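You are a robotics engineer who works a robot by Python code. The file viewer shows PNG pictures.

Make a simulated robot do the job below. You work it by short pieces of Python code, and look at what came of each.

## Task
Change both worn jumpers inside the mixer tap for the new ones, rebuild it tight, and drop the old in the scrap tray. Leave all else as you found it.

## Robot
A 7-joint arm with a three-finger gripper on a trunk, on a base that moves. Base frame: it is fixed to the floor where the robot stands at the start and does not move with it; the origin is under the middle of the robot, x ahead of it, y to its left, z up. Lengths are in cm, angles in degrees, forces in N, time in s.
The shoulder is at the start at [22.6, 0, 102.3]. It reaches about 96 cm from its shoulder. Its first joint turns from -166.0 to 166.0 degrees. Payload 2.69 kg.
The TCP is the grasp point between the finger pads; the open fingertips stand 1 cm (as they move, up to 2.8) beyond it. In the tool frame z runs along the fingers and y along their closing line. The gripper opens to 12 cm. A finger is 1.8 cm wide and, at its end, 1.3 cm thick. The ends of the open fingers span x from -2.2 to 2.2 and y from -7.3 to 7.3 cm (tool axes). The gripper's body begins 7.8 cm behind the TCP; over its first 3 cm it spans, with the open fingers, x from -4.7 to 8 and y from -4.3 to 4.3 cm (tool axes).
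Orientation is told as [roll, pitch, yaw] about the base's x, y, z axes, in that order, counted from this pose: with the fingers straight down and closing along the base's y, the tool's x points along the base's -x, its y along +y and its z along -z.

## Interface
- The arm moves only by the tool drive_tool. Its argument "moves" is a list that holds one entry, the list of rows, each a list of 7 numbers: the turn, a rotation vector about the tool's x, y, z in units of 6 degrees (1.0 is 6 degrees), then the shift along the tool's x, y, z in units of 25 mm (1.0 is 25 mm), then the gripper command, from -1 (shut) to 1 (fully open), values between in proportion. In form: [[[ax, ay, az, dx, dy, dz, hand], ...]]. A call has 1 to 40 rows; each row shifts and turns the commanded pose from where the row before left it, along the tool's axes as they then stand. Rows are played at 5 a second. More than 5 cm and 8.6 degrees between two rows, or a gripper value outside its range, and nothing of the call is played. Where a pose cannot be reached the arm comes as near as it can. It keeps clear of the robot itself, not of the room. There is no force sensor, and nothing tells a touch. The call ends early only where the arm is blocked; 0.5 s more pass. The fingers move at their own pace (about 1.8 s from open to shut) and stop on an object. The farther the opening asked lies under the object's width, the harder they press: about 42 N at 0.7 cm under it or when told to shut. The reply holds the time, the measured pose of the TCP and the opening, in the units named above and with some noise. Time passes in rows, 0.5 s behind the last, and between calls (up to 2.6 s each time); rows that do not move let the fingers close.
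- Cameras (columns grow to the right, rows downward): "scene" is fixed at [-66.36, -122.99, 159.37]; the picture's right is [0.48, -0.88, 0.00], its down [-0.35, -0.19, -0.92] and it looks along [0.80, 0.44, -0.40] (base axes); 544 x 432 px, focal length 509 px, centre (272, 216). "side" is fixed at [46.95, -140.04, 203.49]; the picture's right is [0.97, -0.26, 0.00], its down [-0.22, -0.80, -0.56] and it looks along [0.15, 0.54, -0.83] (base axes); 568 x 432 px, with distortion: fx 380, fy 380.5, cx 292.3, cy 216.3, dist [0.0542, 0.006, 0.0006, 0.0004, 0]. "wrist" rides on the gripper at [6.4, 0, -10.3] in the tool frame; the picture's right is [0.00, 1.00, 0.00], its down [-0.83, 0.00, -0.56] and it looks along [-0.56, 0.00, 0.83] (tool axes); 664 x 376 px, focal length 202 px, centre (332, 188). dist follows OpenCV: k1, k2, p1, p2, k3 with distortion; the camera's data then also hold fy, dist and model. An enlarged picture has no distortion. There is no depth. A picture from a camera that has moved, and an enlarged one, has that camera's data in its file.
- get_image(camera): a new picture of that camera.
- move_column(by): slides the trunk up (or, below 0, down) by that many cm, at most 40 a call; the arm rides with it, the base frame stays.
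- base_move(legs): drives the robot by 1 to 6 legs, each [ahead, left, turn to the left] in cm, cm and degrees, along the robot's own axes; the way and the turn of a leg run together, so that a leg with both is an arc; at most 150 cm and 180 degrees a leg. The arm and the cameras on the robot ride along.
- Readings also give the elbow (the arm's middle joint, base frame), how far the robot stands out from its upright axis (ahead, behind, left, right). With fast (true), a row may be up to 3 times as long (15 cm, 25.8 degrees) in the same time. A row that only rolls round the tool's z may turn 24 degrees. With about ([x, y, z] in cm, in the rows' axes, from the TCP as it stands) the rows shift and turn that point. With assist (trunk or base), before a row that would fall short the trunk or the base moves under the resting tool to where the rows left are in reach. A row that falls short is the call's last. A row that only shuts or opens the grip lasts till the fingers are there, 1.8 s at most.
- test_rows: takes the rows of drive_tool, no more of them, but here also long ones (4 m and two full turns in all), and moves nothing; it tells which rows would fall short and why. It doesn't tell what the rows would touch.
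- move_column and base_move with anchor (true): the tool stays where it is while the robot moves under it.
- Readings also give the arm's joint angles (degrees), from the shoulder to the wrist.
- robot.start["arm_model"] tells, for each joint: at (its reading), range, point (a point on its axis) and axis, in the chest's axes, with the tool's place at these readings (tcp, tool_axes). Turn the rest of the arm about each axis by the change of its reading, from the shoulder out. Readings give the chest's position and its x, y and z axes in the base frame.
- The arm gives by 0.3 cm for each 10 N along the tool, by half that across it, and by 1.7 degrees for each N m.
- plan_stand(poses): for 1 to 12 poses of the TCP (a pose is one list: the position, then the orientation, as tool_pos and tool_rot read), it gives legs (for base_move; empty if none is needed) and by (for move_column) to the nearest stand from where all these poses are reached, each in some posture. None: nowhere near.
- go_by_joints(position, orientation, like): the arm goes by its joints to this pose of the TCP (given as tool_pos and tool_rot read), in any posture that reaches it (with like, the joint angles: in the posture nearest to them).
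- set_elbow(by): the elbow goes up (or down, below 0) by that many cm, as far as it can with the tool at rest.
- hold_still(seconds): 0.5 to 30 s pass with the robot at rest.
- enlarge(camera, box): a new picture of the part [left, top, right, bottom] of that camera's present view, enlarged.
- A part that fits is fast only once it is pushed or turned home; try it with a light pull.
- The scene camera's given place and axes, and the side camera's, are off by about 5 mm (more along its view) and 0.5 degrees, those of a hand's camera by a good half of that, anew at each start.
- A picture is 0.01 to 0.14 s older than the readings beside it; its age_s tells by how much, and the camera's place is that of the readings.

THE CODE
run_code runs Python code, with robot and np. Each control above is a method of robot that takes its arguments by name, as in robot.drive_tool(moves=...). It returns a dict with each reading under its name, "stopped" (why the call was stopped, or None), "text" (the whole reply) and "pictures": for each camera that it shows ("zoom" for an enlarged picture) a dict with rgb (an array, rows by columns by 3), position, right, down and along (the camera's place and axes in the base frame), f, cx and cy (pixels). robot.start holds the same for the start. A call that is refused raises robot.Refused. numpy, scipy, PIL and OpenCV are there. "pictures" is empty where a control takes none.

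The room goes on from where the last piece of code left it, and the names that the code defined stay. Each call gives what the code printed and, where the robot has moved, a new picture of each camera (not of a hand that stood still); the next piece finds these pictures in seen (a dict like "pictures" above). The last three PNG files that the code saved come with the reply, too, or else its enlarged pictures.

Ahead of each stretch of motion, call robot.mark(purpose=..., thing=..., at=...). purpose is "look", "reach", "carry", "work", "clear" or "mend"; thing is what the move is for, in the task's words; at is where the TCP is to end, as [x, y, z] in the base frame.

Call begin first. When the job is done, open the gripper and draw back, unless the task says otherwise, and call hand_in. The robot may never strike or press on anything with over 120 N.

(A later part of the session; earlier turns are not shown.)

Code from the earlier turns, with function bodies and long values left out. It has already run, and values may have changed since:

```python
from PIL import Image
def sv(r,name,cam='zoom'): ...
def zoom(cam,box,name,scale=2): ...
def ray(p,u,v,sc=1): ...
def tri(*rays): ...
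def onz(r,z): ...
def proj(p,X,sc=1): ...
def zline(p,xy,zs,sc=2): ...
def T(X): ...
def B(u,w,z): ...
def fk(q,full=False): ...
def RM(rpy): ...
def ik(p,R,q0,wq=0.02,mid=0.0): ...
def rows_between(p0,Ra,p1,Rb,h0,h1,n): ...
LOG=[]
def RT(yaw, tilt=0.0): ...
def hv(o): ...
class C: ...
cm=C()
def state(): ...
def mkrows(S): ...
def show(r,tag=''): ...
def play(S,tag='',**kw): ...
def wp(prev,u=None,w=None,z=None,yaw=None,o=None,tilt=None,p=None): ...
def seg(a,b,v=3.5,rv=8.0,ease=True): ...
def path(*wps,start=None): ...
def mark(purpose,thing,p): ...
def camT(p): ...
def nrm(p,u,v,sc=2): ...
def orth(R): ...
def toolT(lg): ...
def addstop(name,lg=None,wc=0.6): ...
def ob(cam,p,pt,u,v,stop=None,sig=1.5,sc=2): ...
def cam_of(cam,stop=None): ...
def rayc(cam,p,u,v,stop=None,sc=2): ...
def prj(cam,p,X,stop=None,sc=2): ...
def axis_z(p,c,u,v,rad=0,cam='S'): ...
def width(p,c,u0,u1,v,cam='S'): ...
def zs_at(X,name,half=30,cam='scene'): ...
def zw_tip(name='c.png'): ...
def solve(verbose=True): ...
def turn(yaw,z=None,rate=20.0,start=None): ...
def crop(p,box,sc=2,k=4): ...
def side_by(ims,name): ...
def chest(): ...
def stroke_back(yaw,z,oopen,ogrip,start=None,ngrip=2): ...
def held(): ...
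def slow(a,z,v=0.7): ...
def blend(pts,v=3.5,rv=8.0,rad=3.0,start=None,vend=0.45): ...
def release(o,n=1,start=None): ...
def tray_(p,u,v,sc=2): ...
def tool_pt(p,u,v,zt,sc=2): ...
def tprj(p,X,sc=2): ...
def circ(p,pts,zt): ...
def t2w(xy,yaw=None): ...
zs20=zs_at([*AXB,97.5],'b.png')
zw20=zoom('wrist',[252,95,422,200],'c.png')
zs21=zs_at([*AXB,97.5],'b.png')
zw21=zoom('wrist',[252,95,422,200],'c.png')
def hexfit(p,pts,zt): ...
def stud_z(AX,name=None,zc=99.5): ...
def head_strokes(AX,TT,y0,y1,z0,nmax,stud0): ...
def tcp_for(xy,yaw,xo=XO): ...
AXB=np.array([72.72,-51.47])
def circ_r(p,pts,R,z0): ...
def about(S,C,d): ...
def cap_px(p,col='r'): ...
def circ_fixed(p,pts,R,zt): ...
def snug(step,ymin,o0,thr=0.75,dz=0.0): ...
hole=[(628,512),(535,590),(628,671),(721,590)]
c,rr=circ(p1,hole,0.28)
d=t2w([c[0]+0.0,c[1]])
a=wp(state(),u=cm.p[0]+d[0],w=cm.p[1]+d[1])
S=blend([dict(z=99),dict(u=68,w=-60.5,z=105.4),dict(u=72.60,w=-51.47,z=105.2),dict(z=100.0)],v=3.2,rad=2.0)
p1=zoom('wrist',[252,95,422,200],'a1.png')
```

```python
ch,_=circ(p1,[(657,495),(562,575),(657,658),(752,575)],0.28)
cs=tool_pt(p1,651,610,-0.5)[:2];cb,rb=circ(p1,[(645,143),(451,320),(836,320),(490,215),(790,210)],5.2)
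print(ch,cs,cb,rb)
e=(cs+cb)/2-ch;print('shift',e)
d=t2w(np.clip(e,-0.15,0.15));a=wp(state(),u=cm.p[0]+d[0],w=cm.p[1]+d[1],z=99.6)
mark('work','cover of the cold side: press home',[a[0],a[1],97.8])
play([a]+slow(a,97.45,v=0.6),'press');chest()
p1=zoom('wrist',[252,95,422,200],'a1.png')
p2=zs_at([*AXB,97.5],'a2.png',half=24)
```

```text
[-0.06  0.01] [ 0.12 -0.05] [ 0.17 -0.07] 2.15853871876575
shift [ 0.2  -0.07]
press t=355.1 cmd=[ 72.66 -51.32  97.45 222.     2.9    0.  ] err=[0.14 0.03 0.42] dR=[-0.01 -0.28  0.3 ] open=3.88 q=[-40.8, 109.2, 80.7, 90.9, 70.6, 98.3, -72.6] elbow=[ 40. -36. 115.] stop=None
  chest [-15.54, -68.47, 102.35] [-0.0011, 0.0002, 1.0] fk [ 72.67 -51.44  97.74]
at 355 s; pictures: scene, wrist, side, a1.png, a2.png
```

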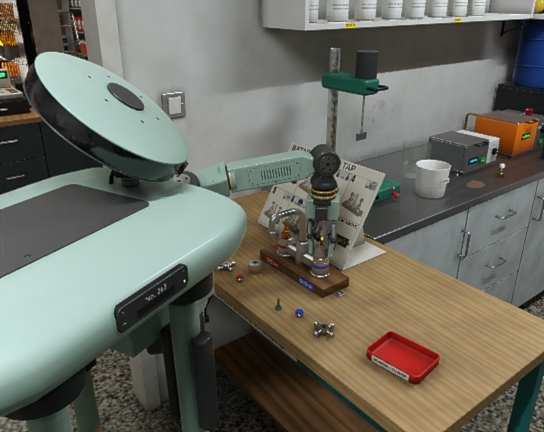

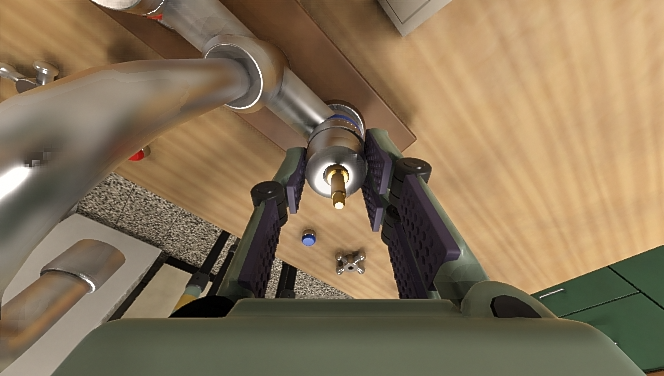

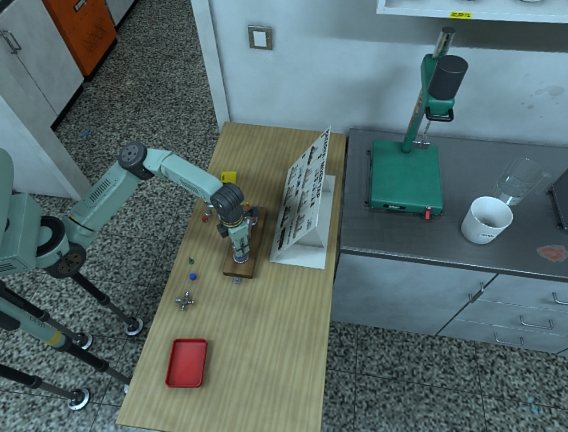

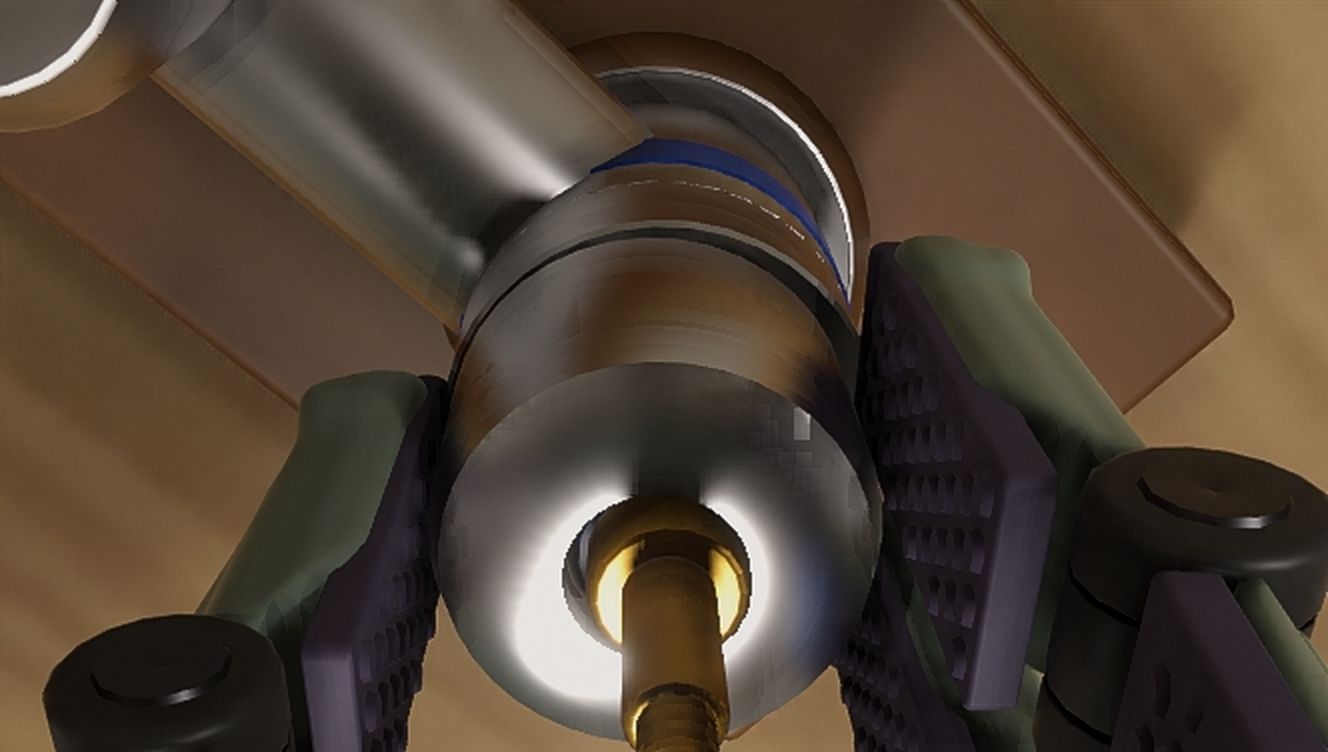

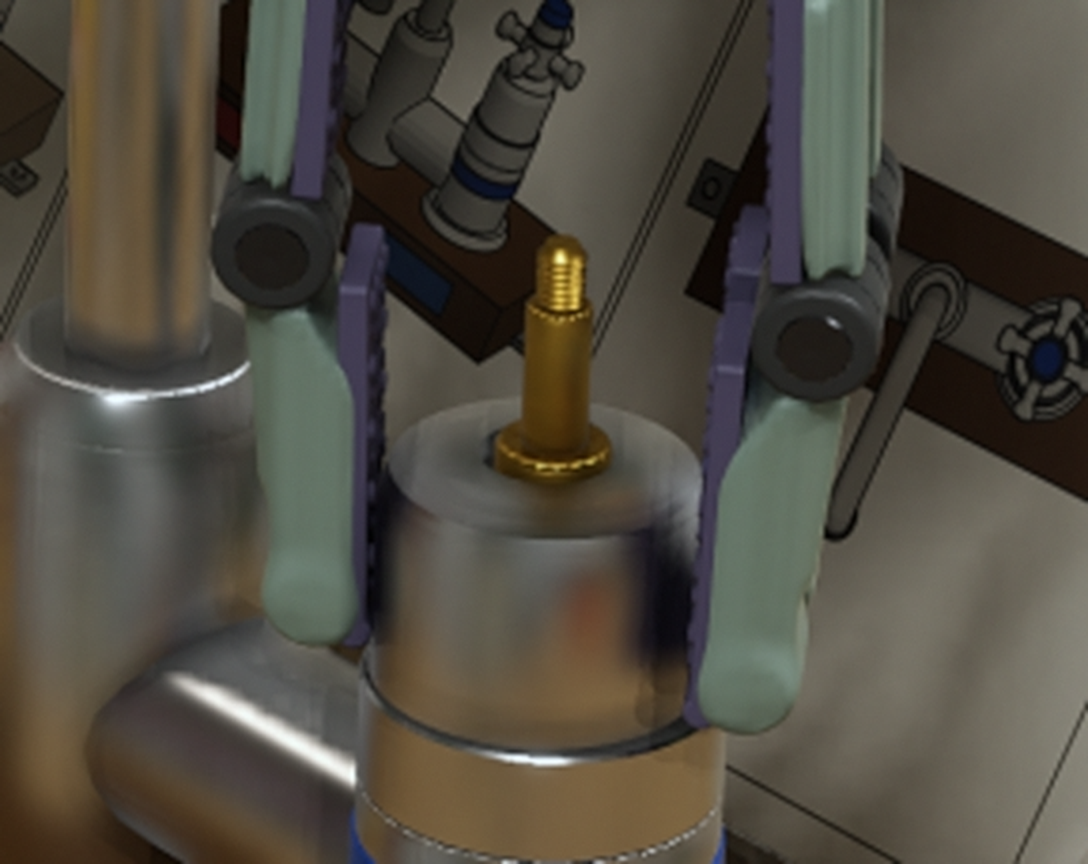

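```python
print(type(zs20), zs20['rgb'].shape, zs20['cx'], zs20['cy'], p2['cx'],p2['cy'])
Image.fromarray(zs20['rgb']).resize((zs20['rgb'].shape[1]*2,zs20['rgb'].shape[0]*2),Image.LANCZOS).save('a0.png')
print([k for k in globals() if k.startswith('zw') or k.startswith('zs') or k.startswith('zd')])
for i in (27,28,29,69,70): print(LOG[i]['tag'],LOG[i]['r']['chest axes'][2],LOG[i]['p']-LOG[i]['cmd'][:3])
```

```text
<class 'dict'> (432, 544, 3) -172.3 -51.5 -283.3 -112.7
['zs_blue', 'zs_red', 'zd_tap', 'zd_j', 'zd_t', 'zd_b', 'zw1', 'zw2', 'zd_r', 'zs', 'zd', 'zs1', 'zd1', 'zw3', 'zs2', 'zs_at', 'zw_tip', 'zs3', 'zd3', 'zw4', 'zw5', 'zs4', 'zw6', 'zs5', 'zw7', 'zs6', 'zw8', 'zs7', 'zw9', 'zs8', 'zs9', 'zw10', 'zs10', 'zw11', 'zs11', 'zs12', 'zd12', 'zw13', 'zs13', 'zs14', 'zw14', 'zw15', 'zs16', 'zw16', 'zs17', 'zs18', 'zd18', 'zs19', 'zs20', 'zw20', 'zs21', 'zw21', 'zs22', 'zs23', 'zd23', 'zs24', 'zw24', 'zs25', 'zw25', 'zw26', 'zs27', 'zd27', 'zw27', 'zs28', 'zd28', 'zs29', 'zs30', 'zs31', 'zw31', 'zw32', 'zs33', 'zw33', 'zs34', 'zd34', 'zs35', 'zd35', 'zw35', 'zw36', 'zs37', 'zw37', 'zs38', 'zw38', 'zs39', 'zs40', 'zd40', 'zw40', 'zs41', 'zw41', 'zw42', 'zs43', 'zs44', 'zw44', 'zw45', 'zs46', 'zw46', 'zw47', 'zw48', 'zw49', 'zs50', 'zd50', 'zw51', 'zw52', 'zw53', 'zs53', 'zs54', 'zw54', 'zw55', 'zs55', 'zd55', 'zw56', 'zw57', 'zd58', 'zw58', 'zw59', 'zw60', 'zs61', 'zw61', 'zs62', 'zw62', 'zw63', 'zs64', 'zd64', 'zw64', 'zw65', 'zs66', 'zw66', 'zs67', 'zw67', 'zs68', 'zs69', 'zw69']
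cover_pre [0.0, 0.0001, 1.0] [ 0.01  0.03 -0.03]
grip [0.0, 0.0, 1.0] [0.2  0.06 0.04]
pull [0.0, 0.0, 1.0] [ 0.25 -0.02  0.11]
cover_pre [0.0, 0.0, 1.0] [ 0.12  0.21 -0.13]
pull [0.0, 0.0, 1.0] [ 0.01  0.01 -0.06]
at 355 s; pictures: a0.png
```

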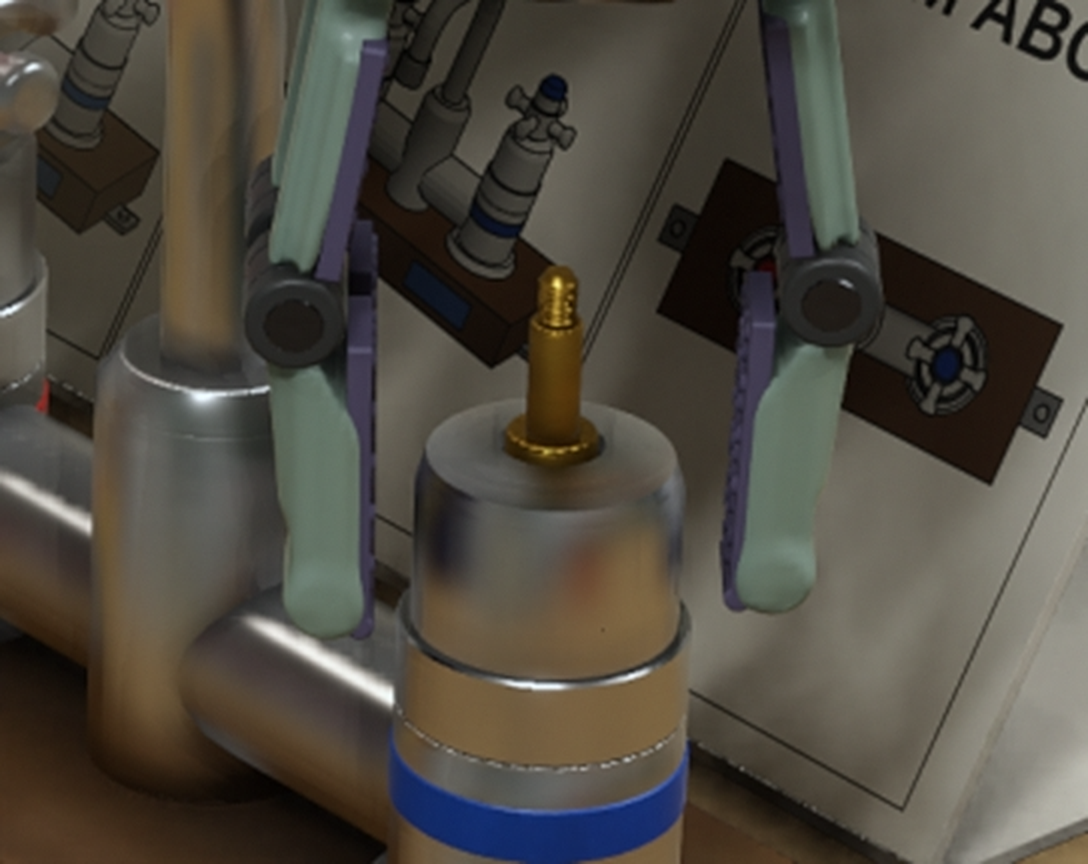

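```python
d=t2w([0.0,0.11]);a=wp(state(),u=cm.p[0]+d[0],w=cm.p[1]+d[1],z=97.8)
play([a,wp(a,z=97.62),wp(a,z=97.45)],'press');chest()
p1=zoom('wrist',[252,95,422,200],'a1.png')
p2=zs_at([*AXB,97.5],'a2.png',half=24)
```

```text
press t=355.9 cmd=[ 72.74 -51.4   97.45 222.     2.9    0.  ] err=[0.13 0.11 0.42] dR=[-0.08 -0.21  0.3 ] open=3.88 q=[-40.7, 109.2, 80.7, 90.6, 70.5, 98.4, -72.5] elbow=[ 41. -36. 115.] stop=None
  chest [-15.55, -68.47, 102.34] [-0.0013, 0.0003, 1.0] fk [ 72.72 -51.41  97.8 ]
at 356 s; pictures: scene, wrist, side, a1.png, a2.png
```

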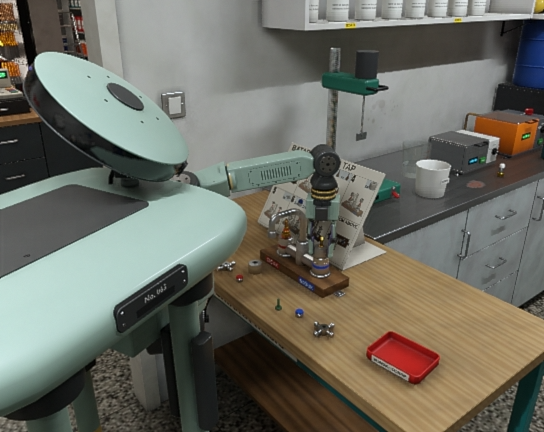

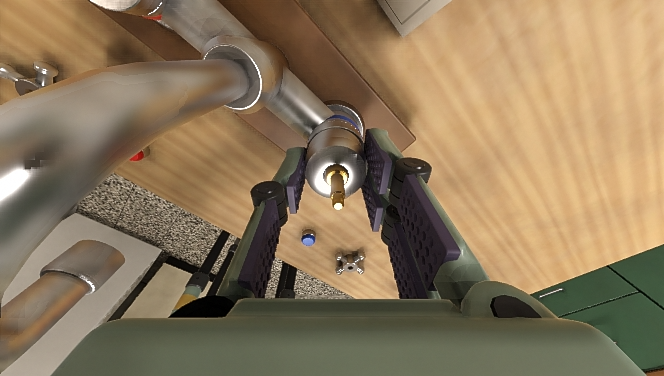

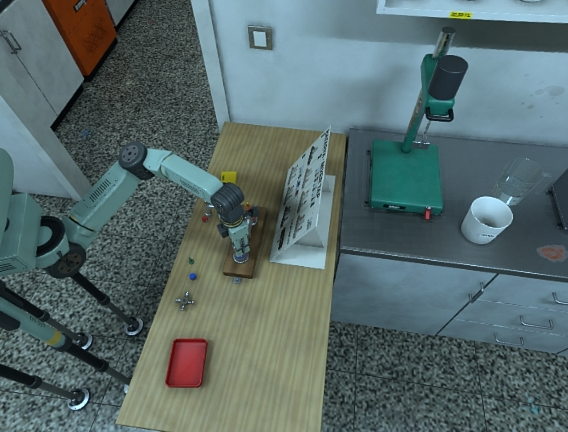

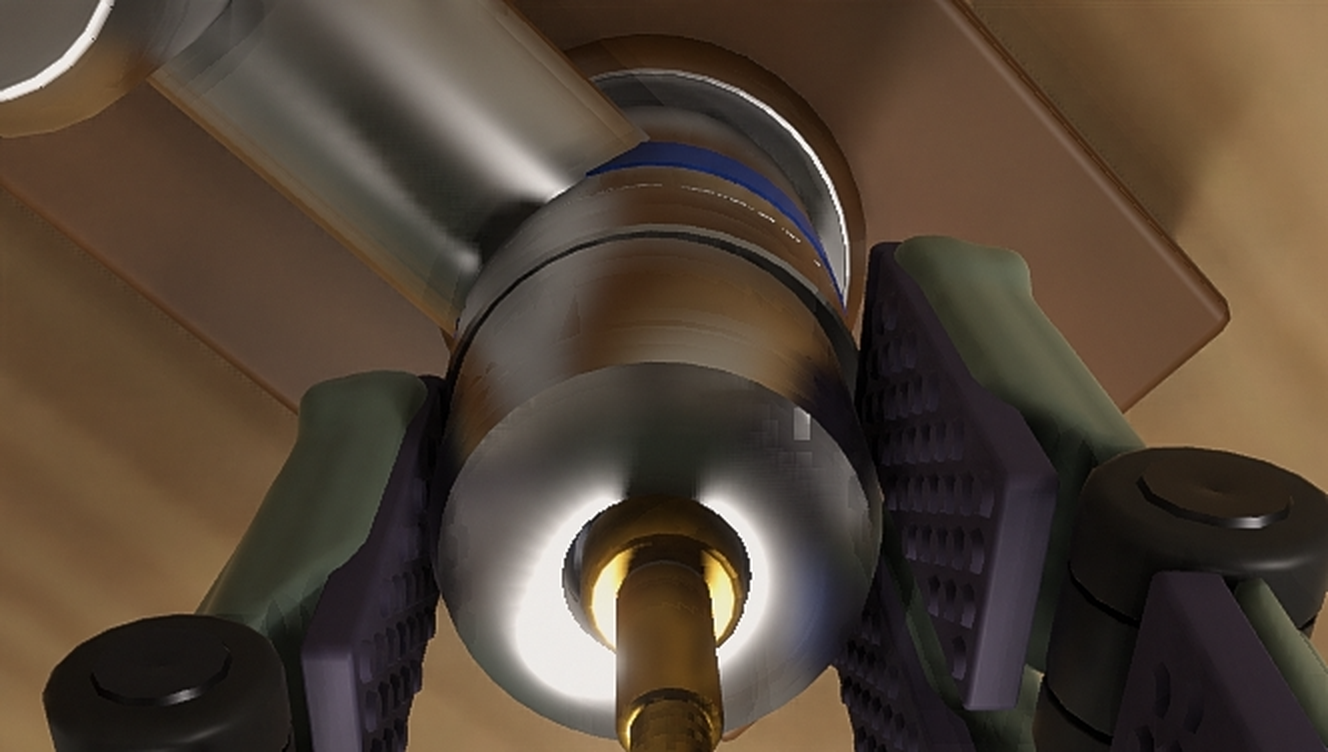

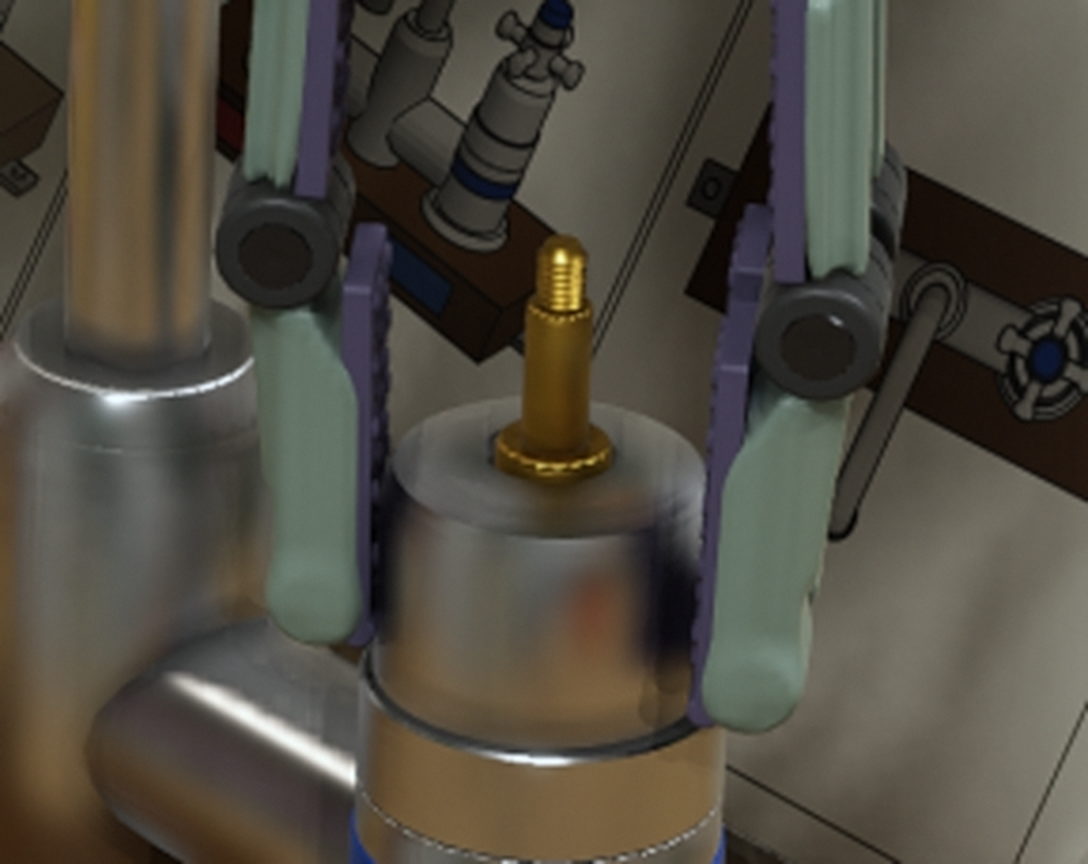

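```python
print('orig',axis_z(zs20,AXB,550,510,1.87),'now',axis_z(p2,AXB,550,538,1.87))
mark('work','cover of the cold side: light pull',[cm.p[0],cm.p[1],98.0])
play([wp(state(),z=97.8),wp(state(),z=98.02)],'pull');chest()
p1=zoom('wrist',[252,95,422,200],'a1.png')
p3=zs_at([*AXB,97.5],'a2.png',half=24)
```

```text
orig (np.float64(97.56944200526888), np.float64(0.024032503080501887)) now (np.float64(97.60392972786742), np.float64(0.0048882652652030584))
pull t=356.5 cmd=[ 72.74 -51.4   98.02 222.     2.9    0.  ] err=[ 0.12  0.1  -0.11] dR=[0.01 0.14 0.2 ] open=3.88 q=[-40.5, 109.4, 80.8, 90.4, 70.4, 98.6, -72.4] elbow=[ 41. -36. 115.] stop=None
  chest [-15.45, -68.38, 102.4] [-0.0004, 0.0001, 1.0] fk [ 72.78 -51.34  97.9 ]
at 357 s; pictures: scene, wrist, side, a1.png, a2.png
```

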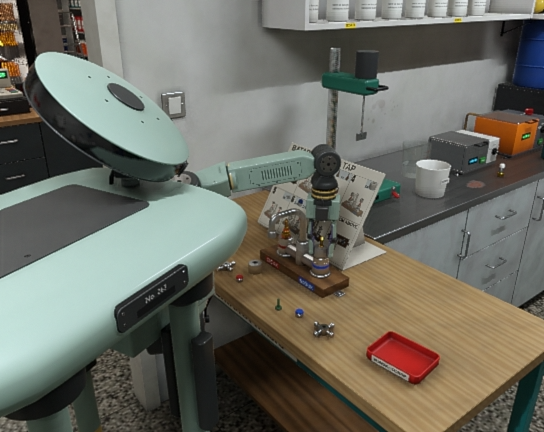

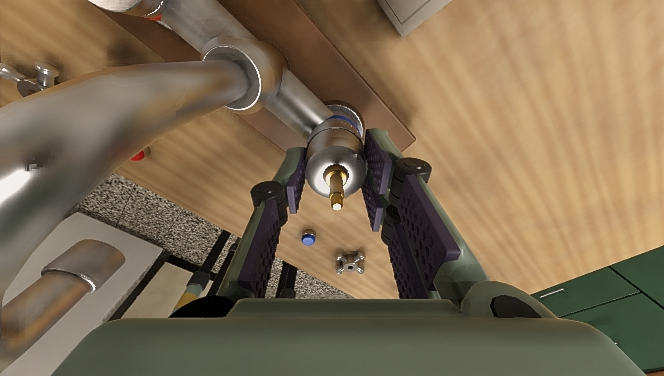

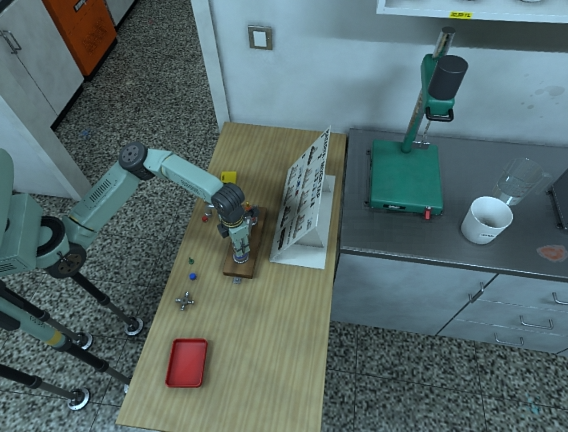

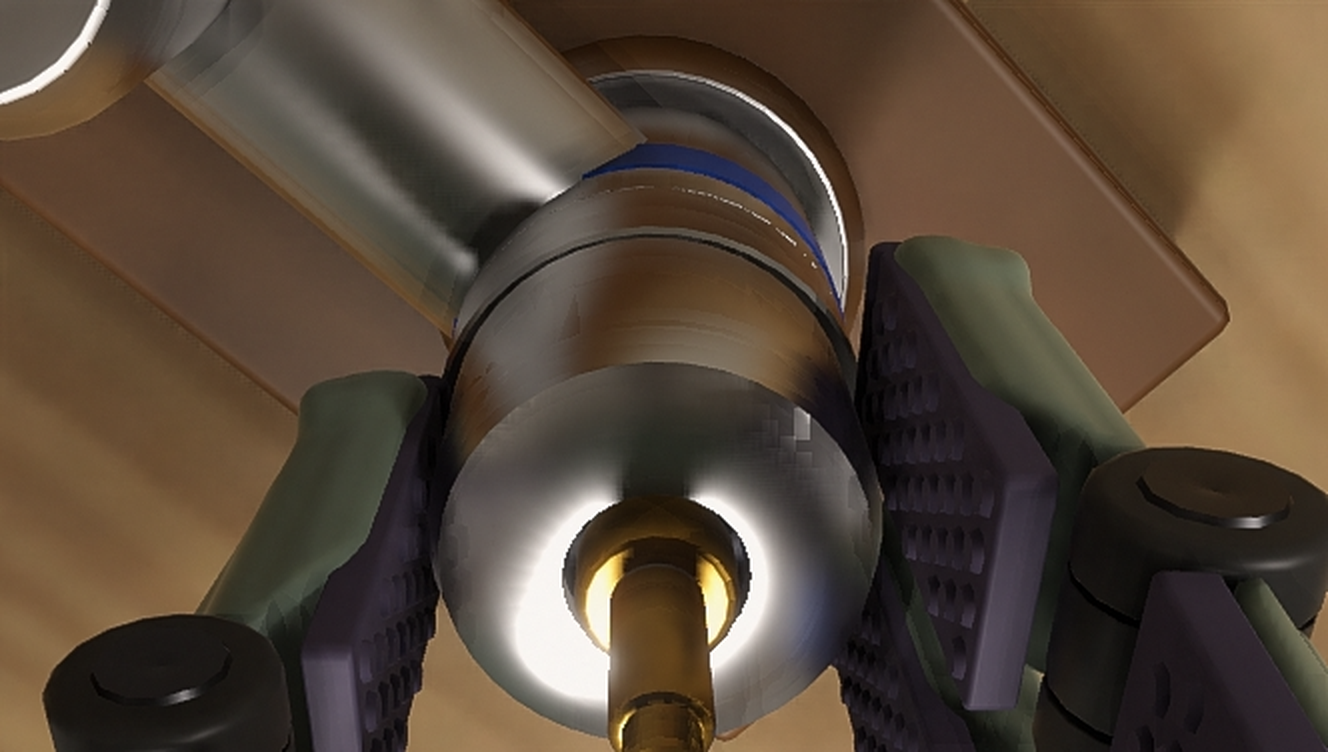

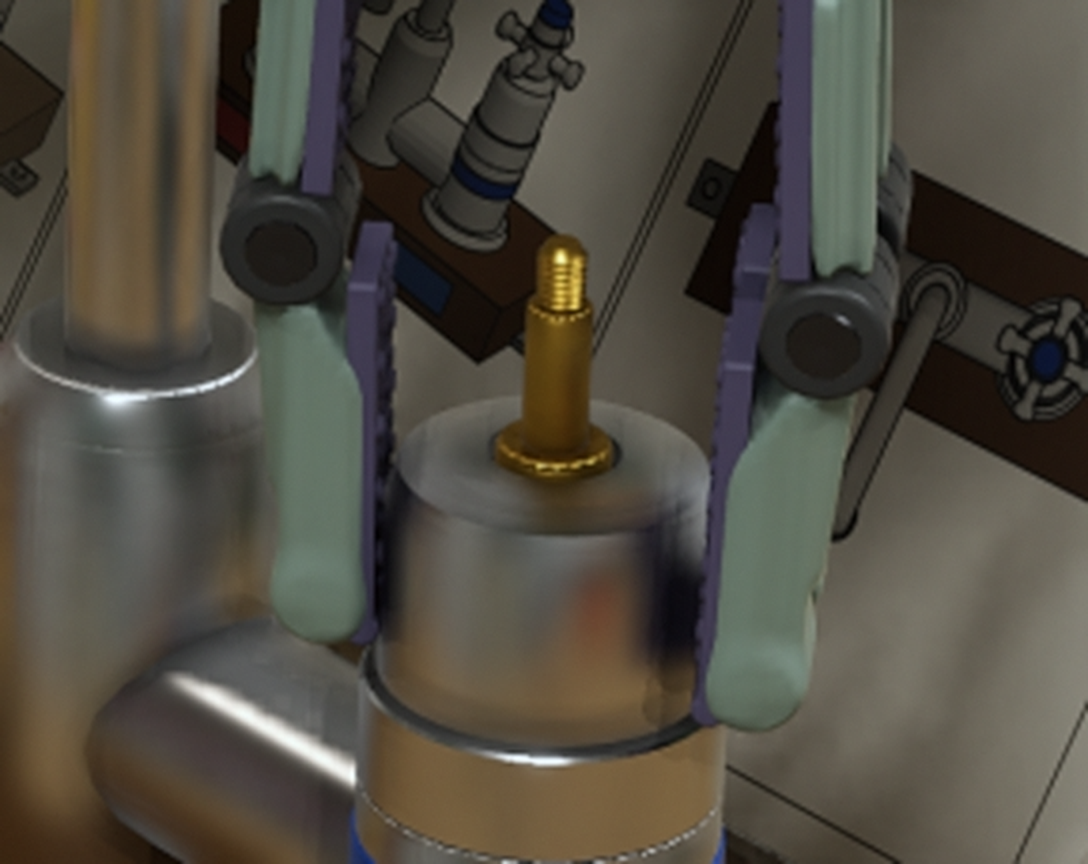

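```python
def up(p,name):
    Image.fromarray(p['rgb']).resize((p['rgb'].shape[1]*2,p['rgb'].shape[0]*2),Image.LANCZOS).save(name)
up(zw20,'a0.png');up(zw21,'a1.png');up(zs21,'a2.png')
```

```text
at 357 s; pictures: a0.png, a1.png, a2.png
```

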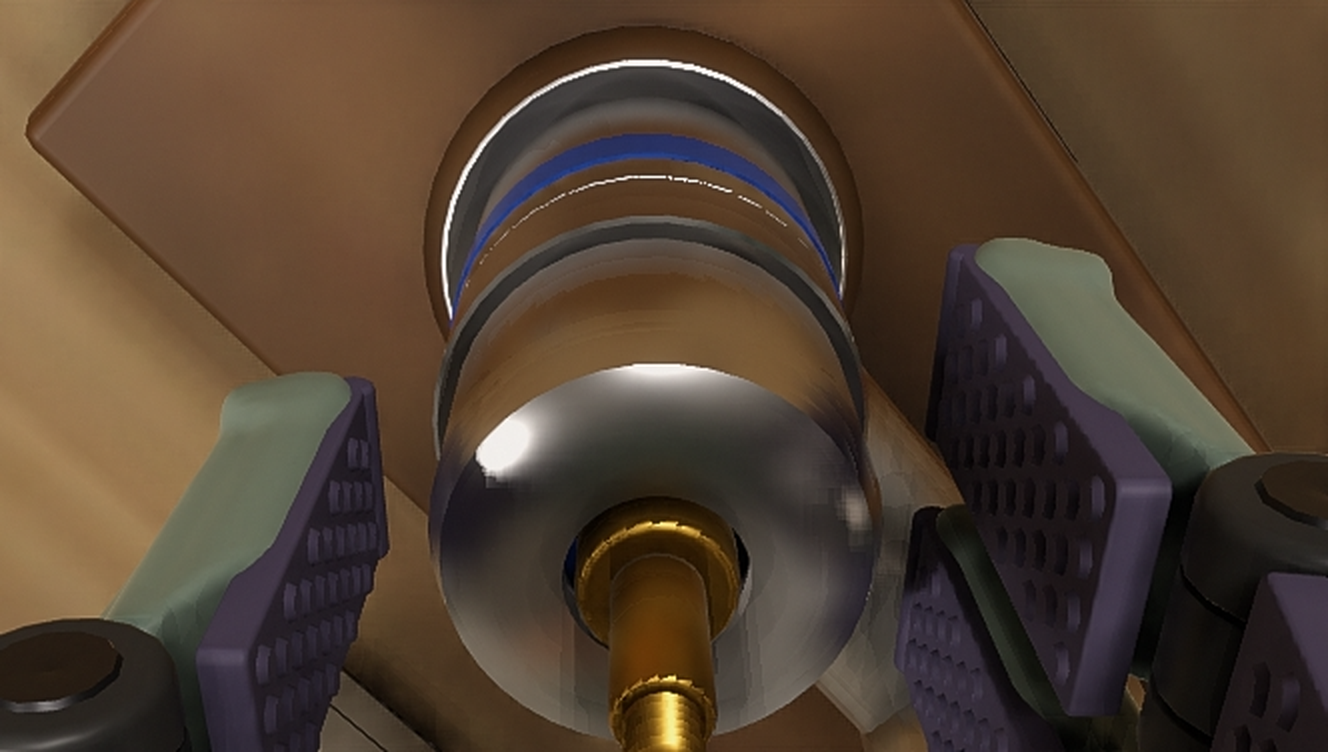

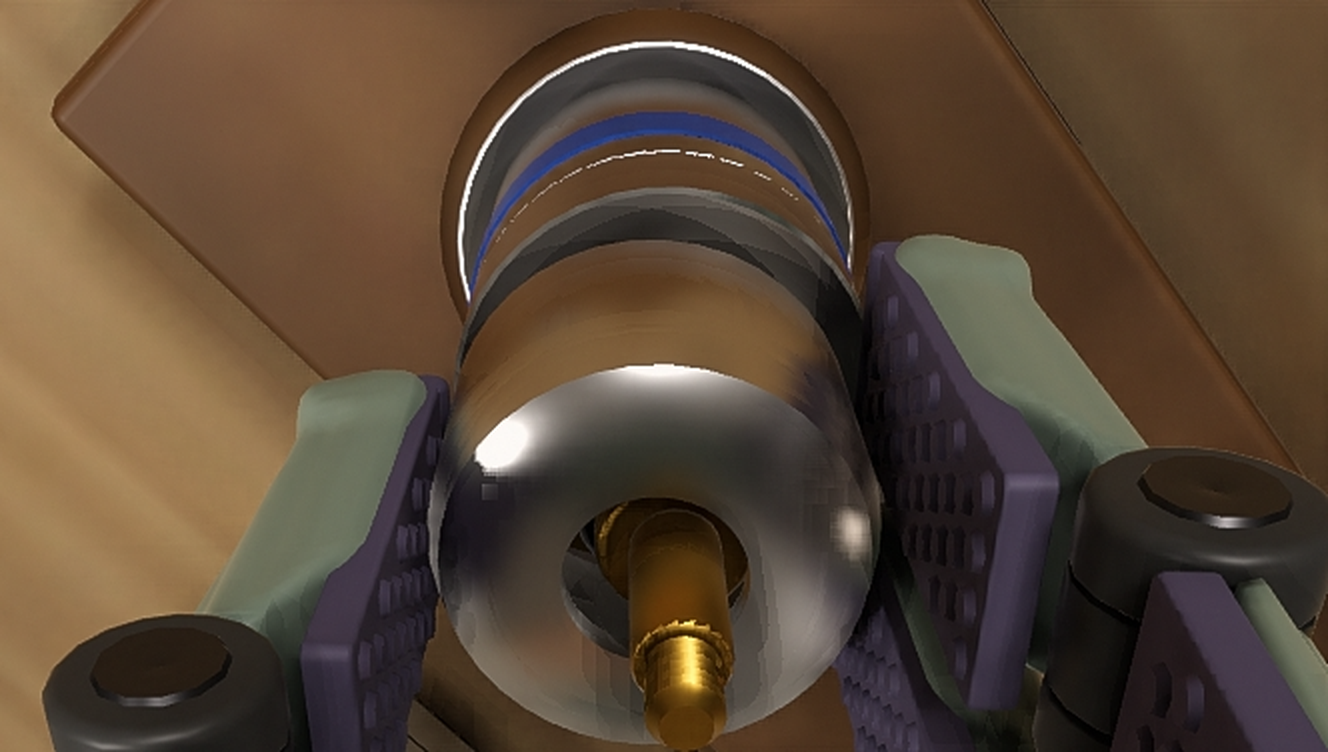

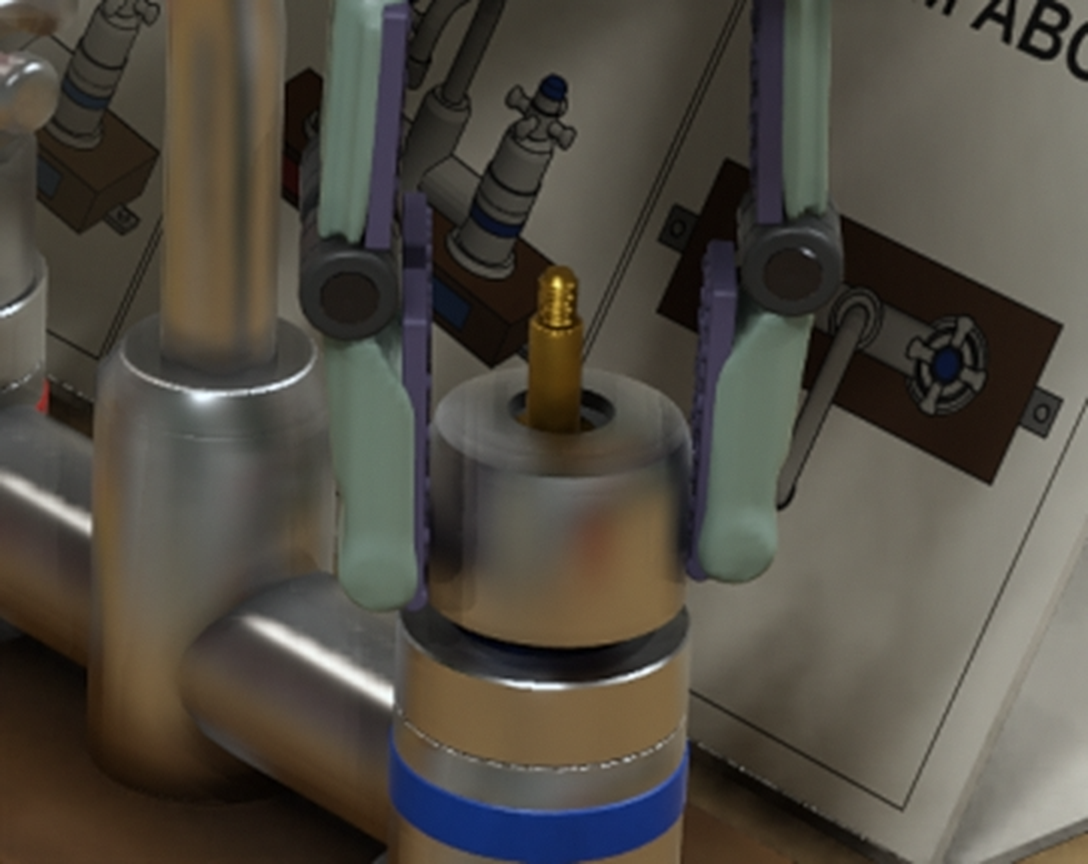

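```python
print(tool_pt(zw20,658,523,-0.1)-tool_pt(p1,656,538,-0.07), tool_pt(zw20,655,215,3.03)-tool_pt(p1,655,227,3.06))
d=t2w([-0.13,0.0]);a=wp(state(),u=cm.p[0]+d[0],w=cm.p[1]+d[1],z=98.0)
mark('work','cover of the cold side: press home',[a[0],a[1],97.8])
play([a,a,wp(a,z=97.75),wp(a,z=97.5)],'press');chest()
p1=zoom('wrist',[252,95,422,200],'a1.png')
p2=zs_at([*AXB,97.5],'a2.png',half=24)
```

```text
[ 0.15  0.01 -0.03] [ 0.12 -0.   -0.03]
press t=357.8 cmd=[ 72.64 -51.49  97.5  222.     2.9    0.  ] err=[0.06 0.01 0.4 ] dR=[-0.08 -0.21  0.2 ] open=3.88 q=[-40.8, 109.3, 80.6, 91.1, 70.4, 98.2, -72.8] elbow=[ 40. -36. 115.] stop=None
  chest [-15.45, -68.38, 102.44] [-0.0005, 0.0001, 1.0] fk [ 72.66 -51.53  97.87]
at 358 s; pictures: scene, wrist, side, a1.png, a2.png
```

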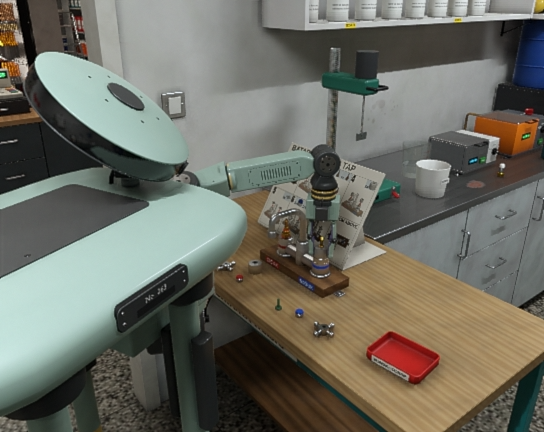

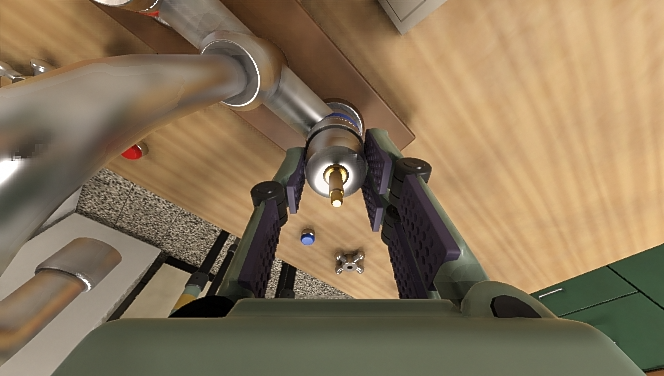

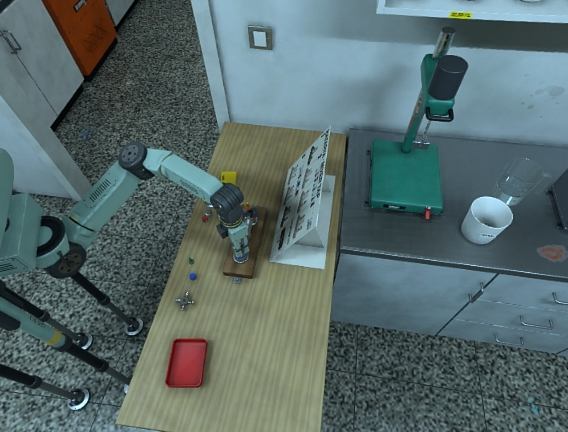

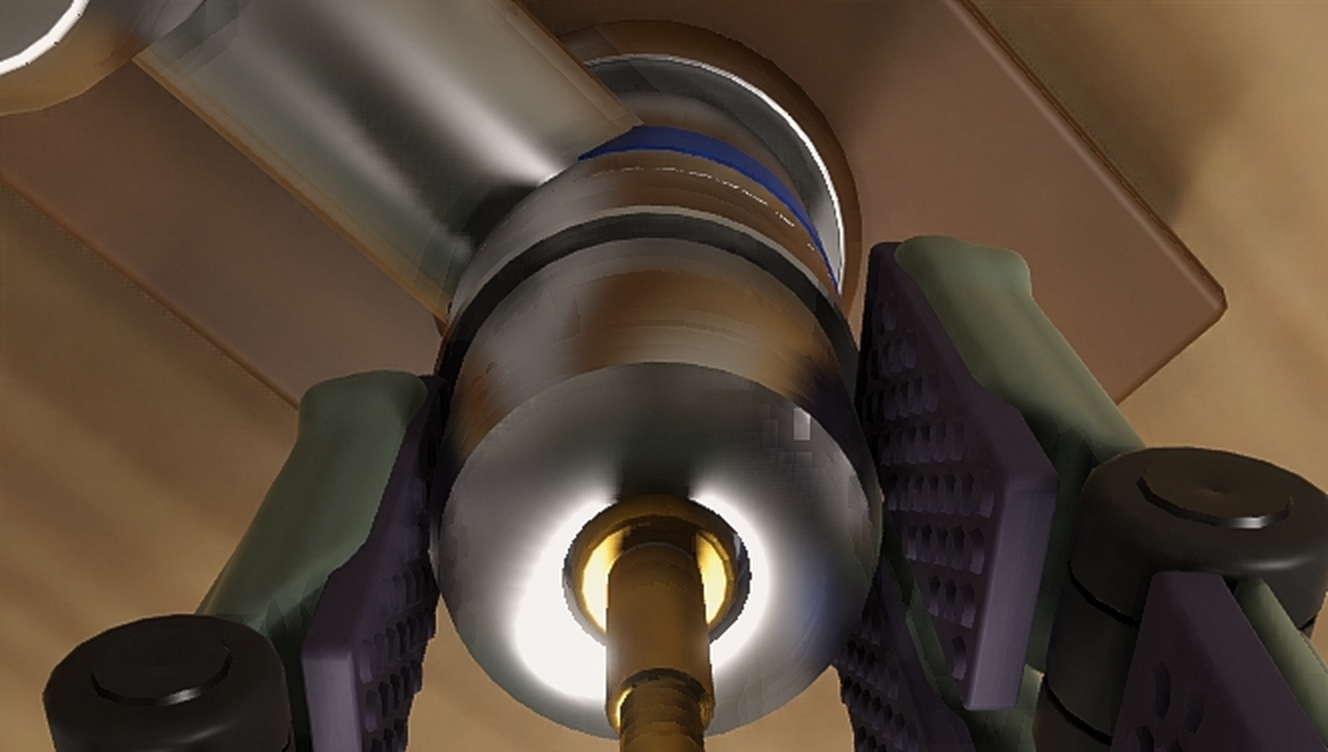

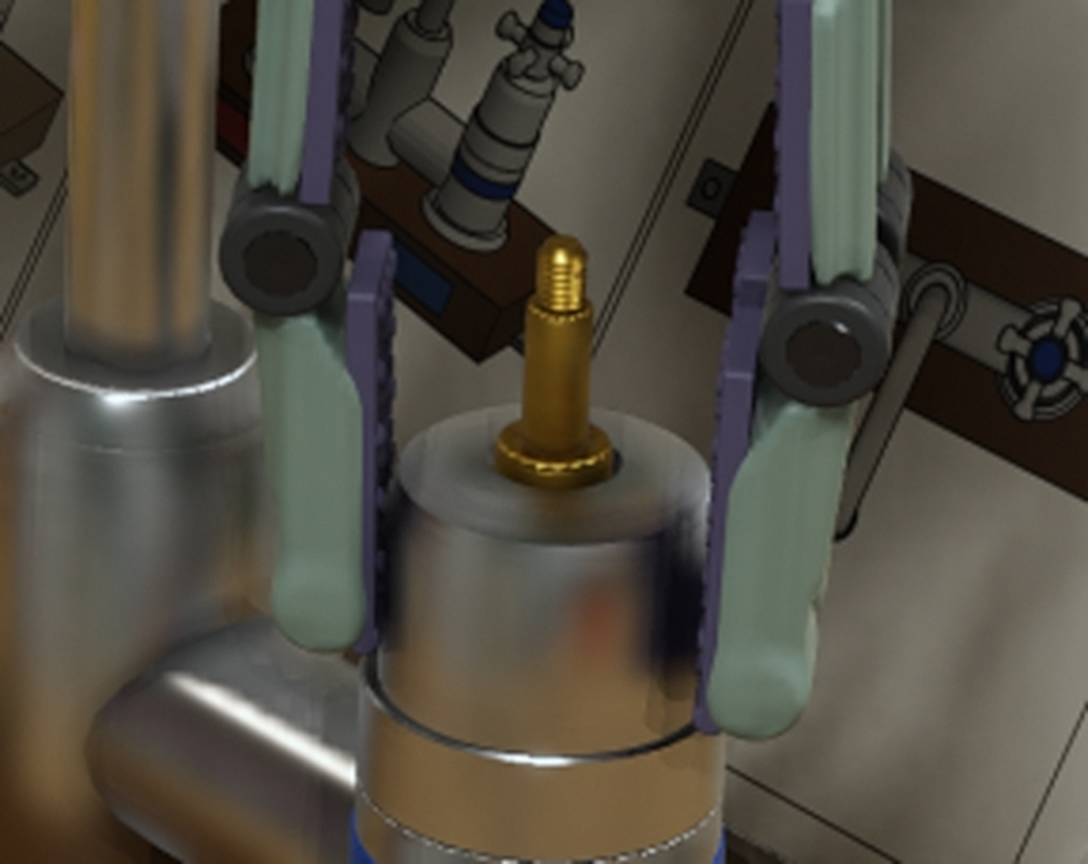

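```python
d=t2w([0.04,0.0]);a=wp(state(),u=cm.p[0]+d[0],w=cm.p[1]+d[1],z=97.85)
mark('clear','cover of the cold side',[a[0],a[1],105])
play([a]+release(5.2,2,start=a),'open');chest()
p1=zoom('wrist',[252,95,422,200],'a1.png')
p2=zs_at([*AXB,97.5],'a2.png',half=24)
```

```text
open t=358.7 cmd=[ 72.67 -51.46  97.85 222.     5.2    0.  ] err=[ 0.02 -0.06 -0.08] dR=[-0.08 -0.21  0.2 ] open=5.16 q=[-40.9, 109.3, 80.7, 91.2, 70.4, 98.2, -72.9] elbow=[ 40. -36. 115.] stop=None
  chest [-15.42, -68.38, 102.42] [0.0, 0.0, 1.0] fk [ 72.62 -51.44  97.74]
at 359 s; pictures: scene, wrist, side, a1.png, a2.png
```

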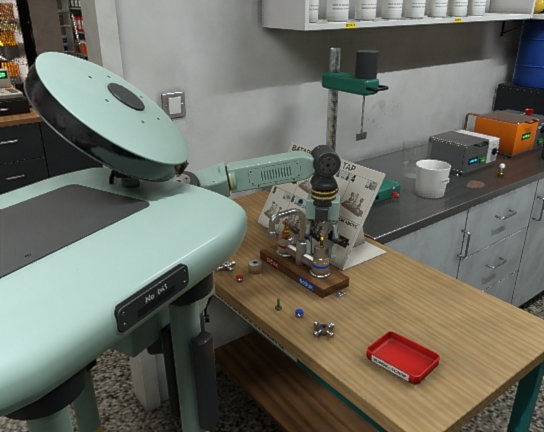

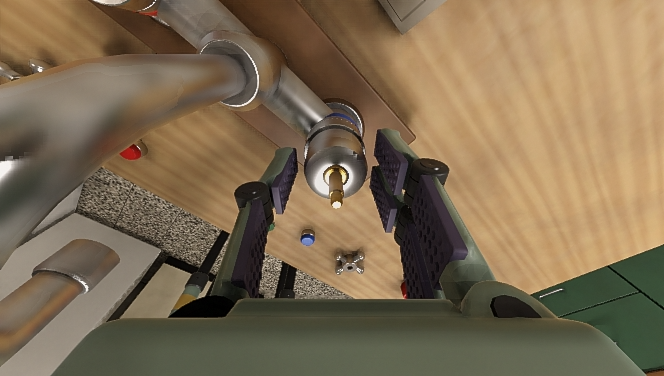

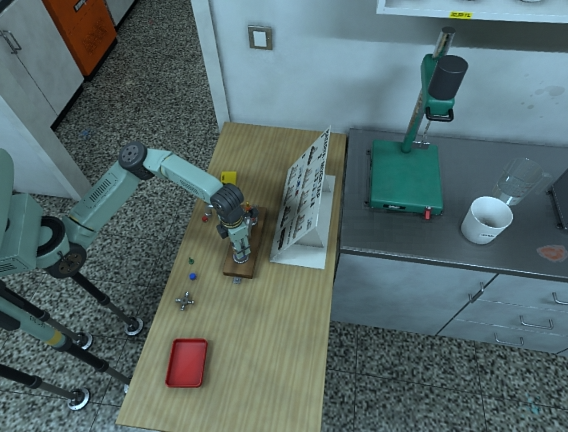

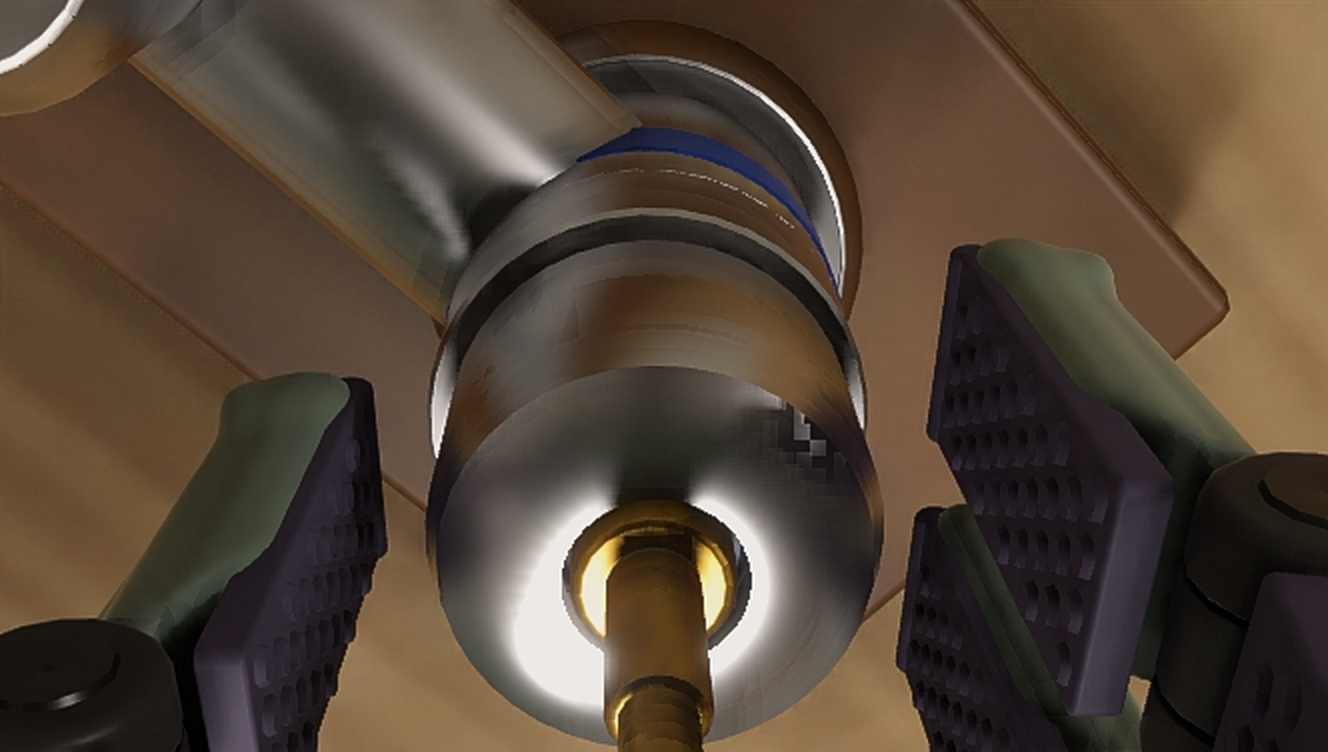

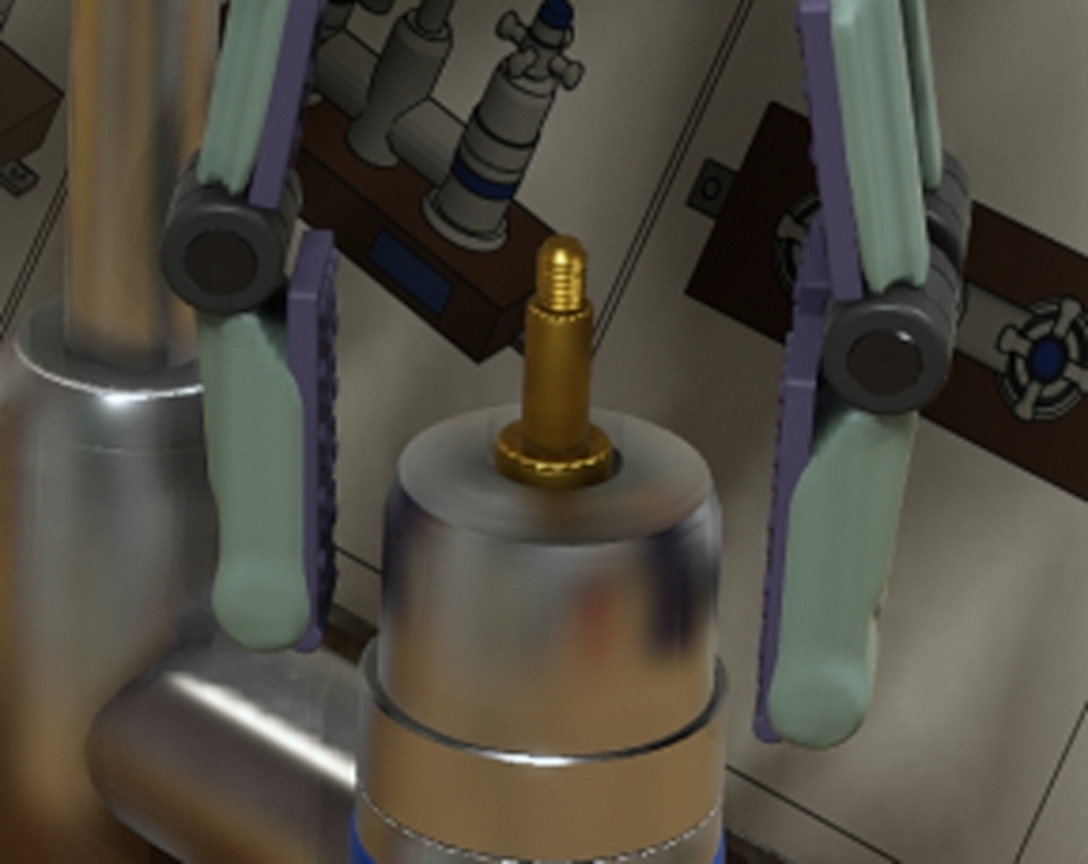

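```python
mark('reach','cover of the hot side',[62.15,-35.3,89.45])
S=blend([dict(z=111.3),dict(u=62.15,w=-35.3,z=111.3,o=5.1),dict(z=89.45)],v=3.6,rad=3.0)
print(np.array(S).round(1)[:,:4])
print(robot.test_rows(moves=[mkrows(S)])['text'][:300])
play(S,'cover_pre')
p1=zoom('wrist',[252,95,422,200],'a1.png')
```

```text
[[ 72.7 -51.5  99.4 222. ]
 [ 72.7 -51.5 102.9 222. ]
 [ 72.7 -51.5 106.5 222. ]
 [ 72.5 -51.2 109.9 222. ]
 [ 70.9 -48.7 111.3 222. ]
 [ 68.9 -45.7 111.3 222. ]
 [ 67.  -42.8 111.3 222. ]
 [ 65.1 -39.9 111.3 222. ]
 [ 63.2 -36.9 111.2 222. ]
 [ 62.2 -35.3 108.6 222. ]
 [ 62.2 -35.3 105.1 222. ]
 [ 62.2 -35.3 101.6 222. ]
 [ 62.2 -35.3  98.1 222. ]
 [ 62.2 -35.3  94.5 222. ]
 [ 62.2 -35.3  91.  222. ]
 [ 62.2 -35.3  89.5 222. ]]
every row is in reach
cover_pre t=362.4 cmd=[ 62.15 -35.3   89.45 222.     5.1    0.  ] err=[ 0.24 -0.18 -0.01] dR=[-0.07 -0.07  0.2 ] open=5.16 q=[-65.8, 101.0, 83.7, 102.0, 77.9, 93.6, -56.7] elbow=[ 27. -30. 110.] stop=None
at 362 s; pictures: scene, wrist, side, a1.png
```

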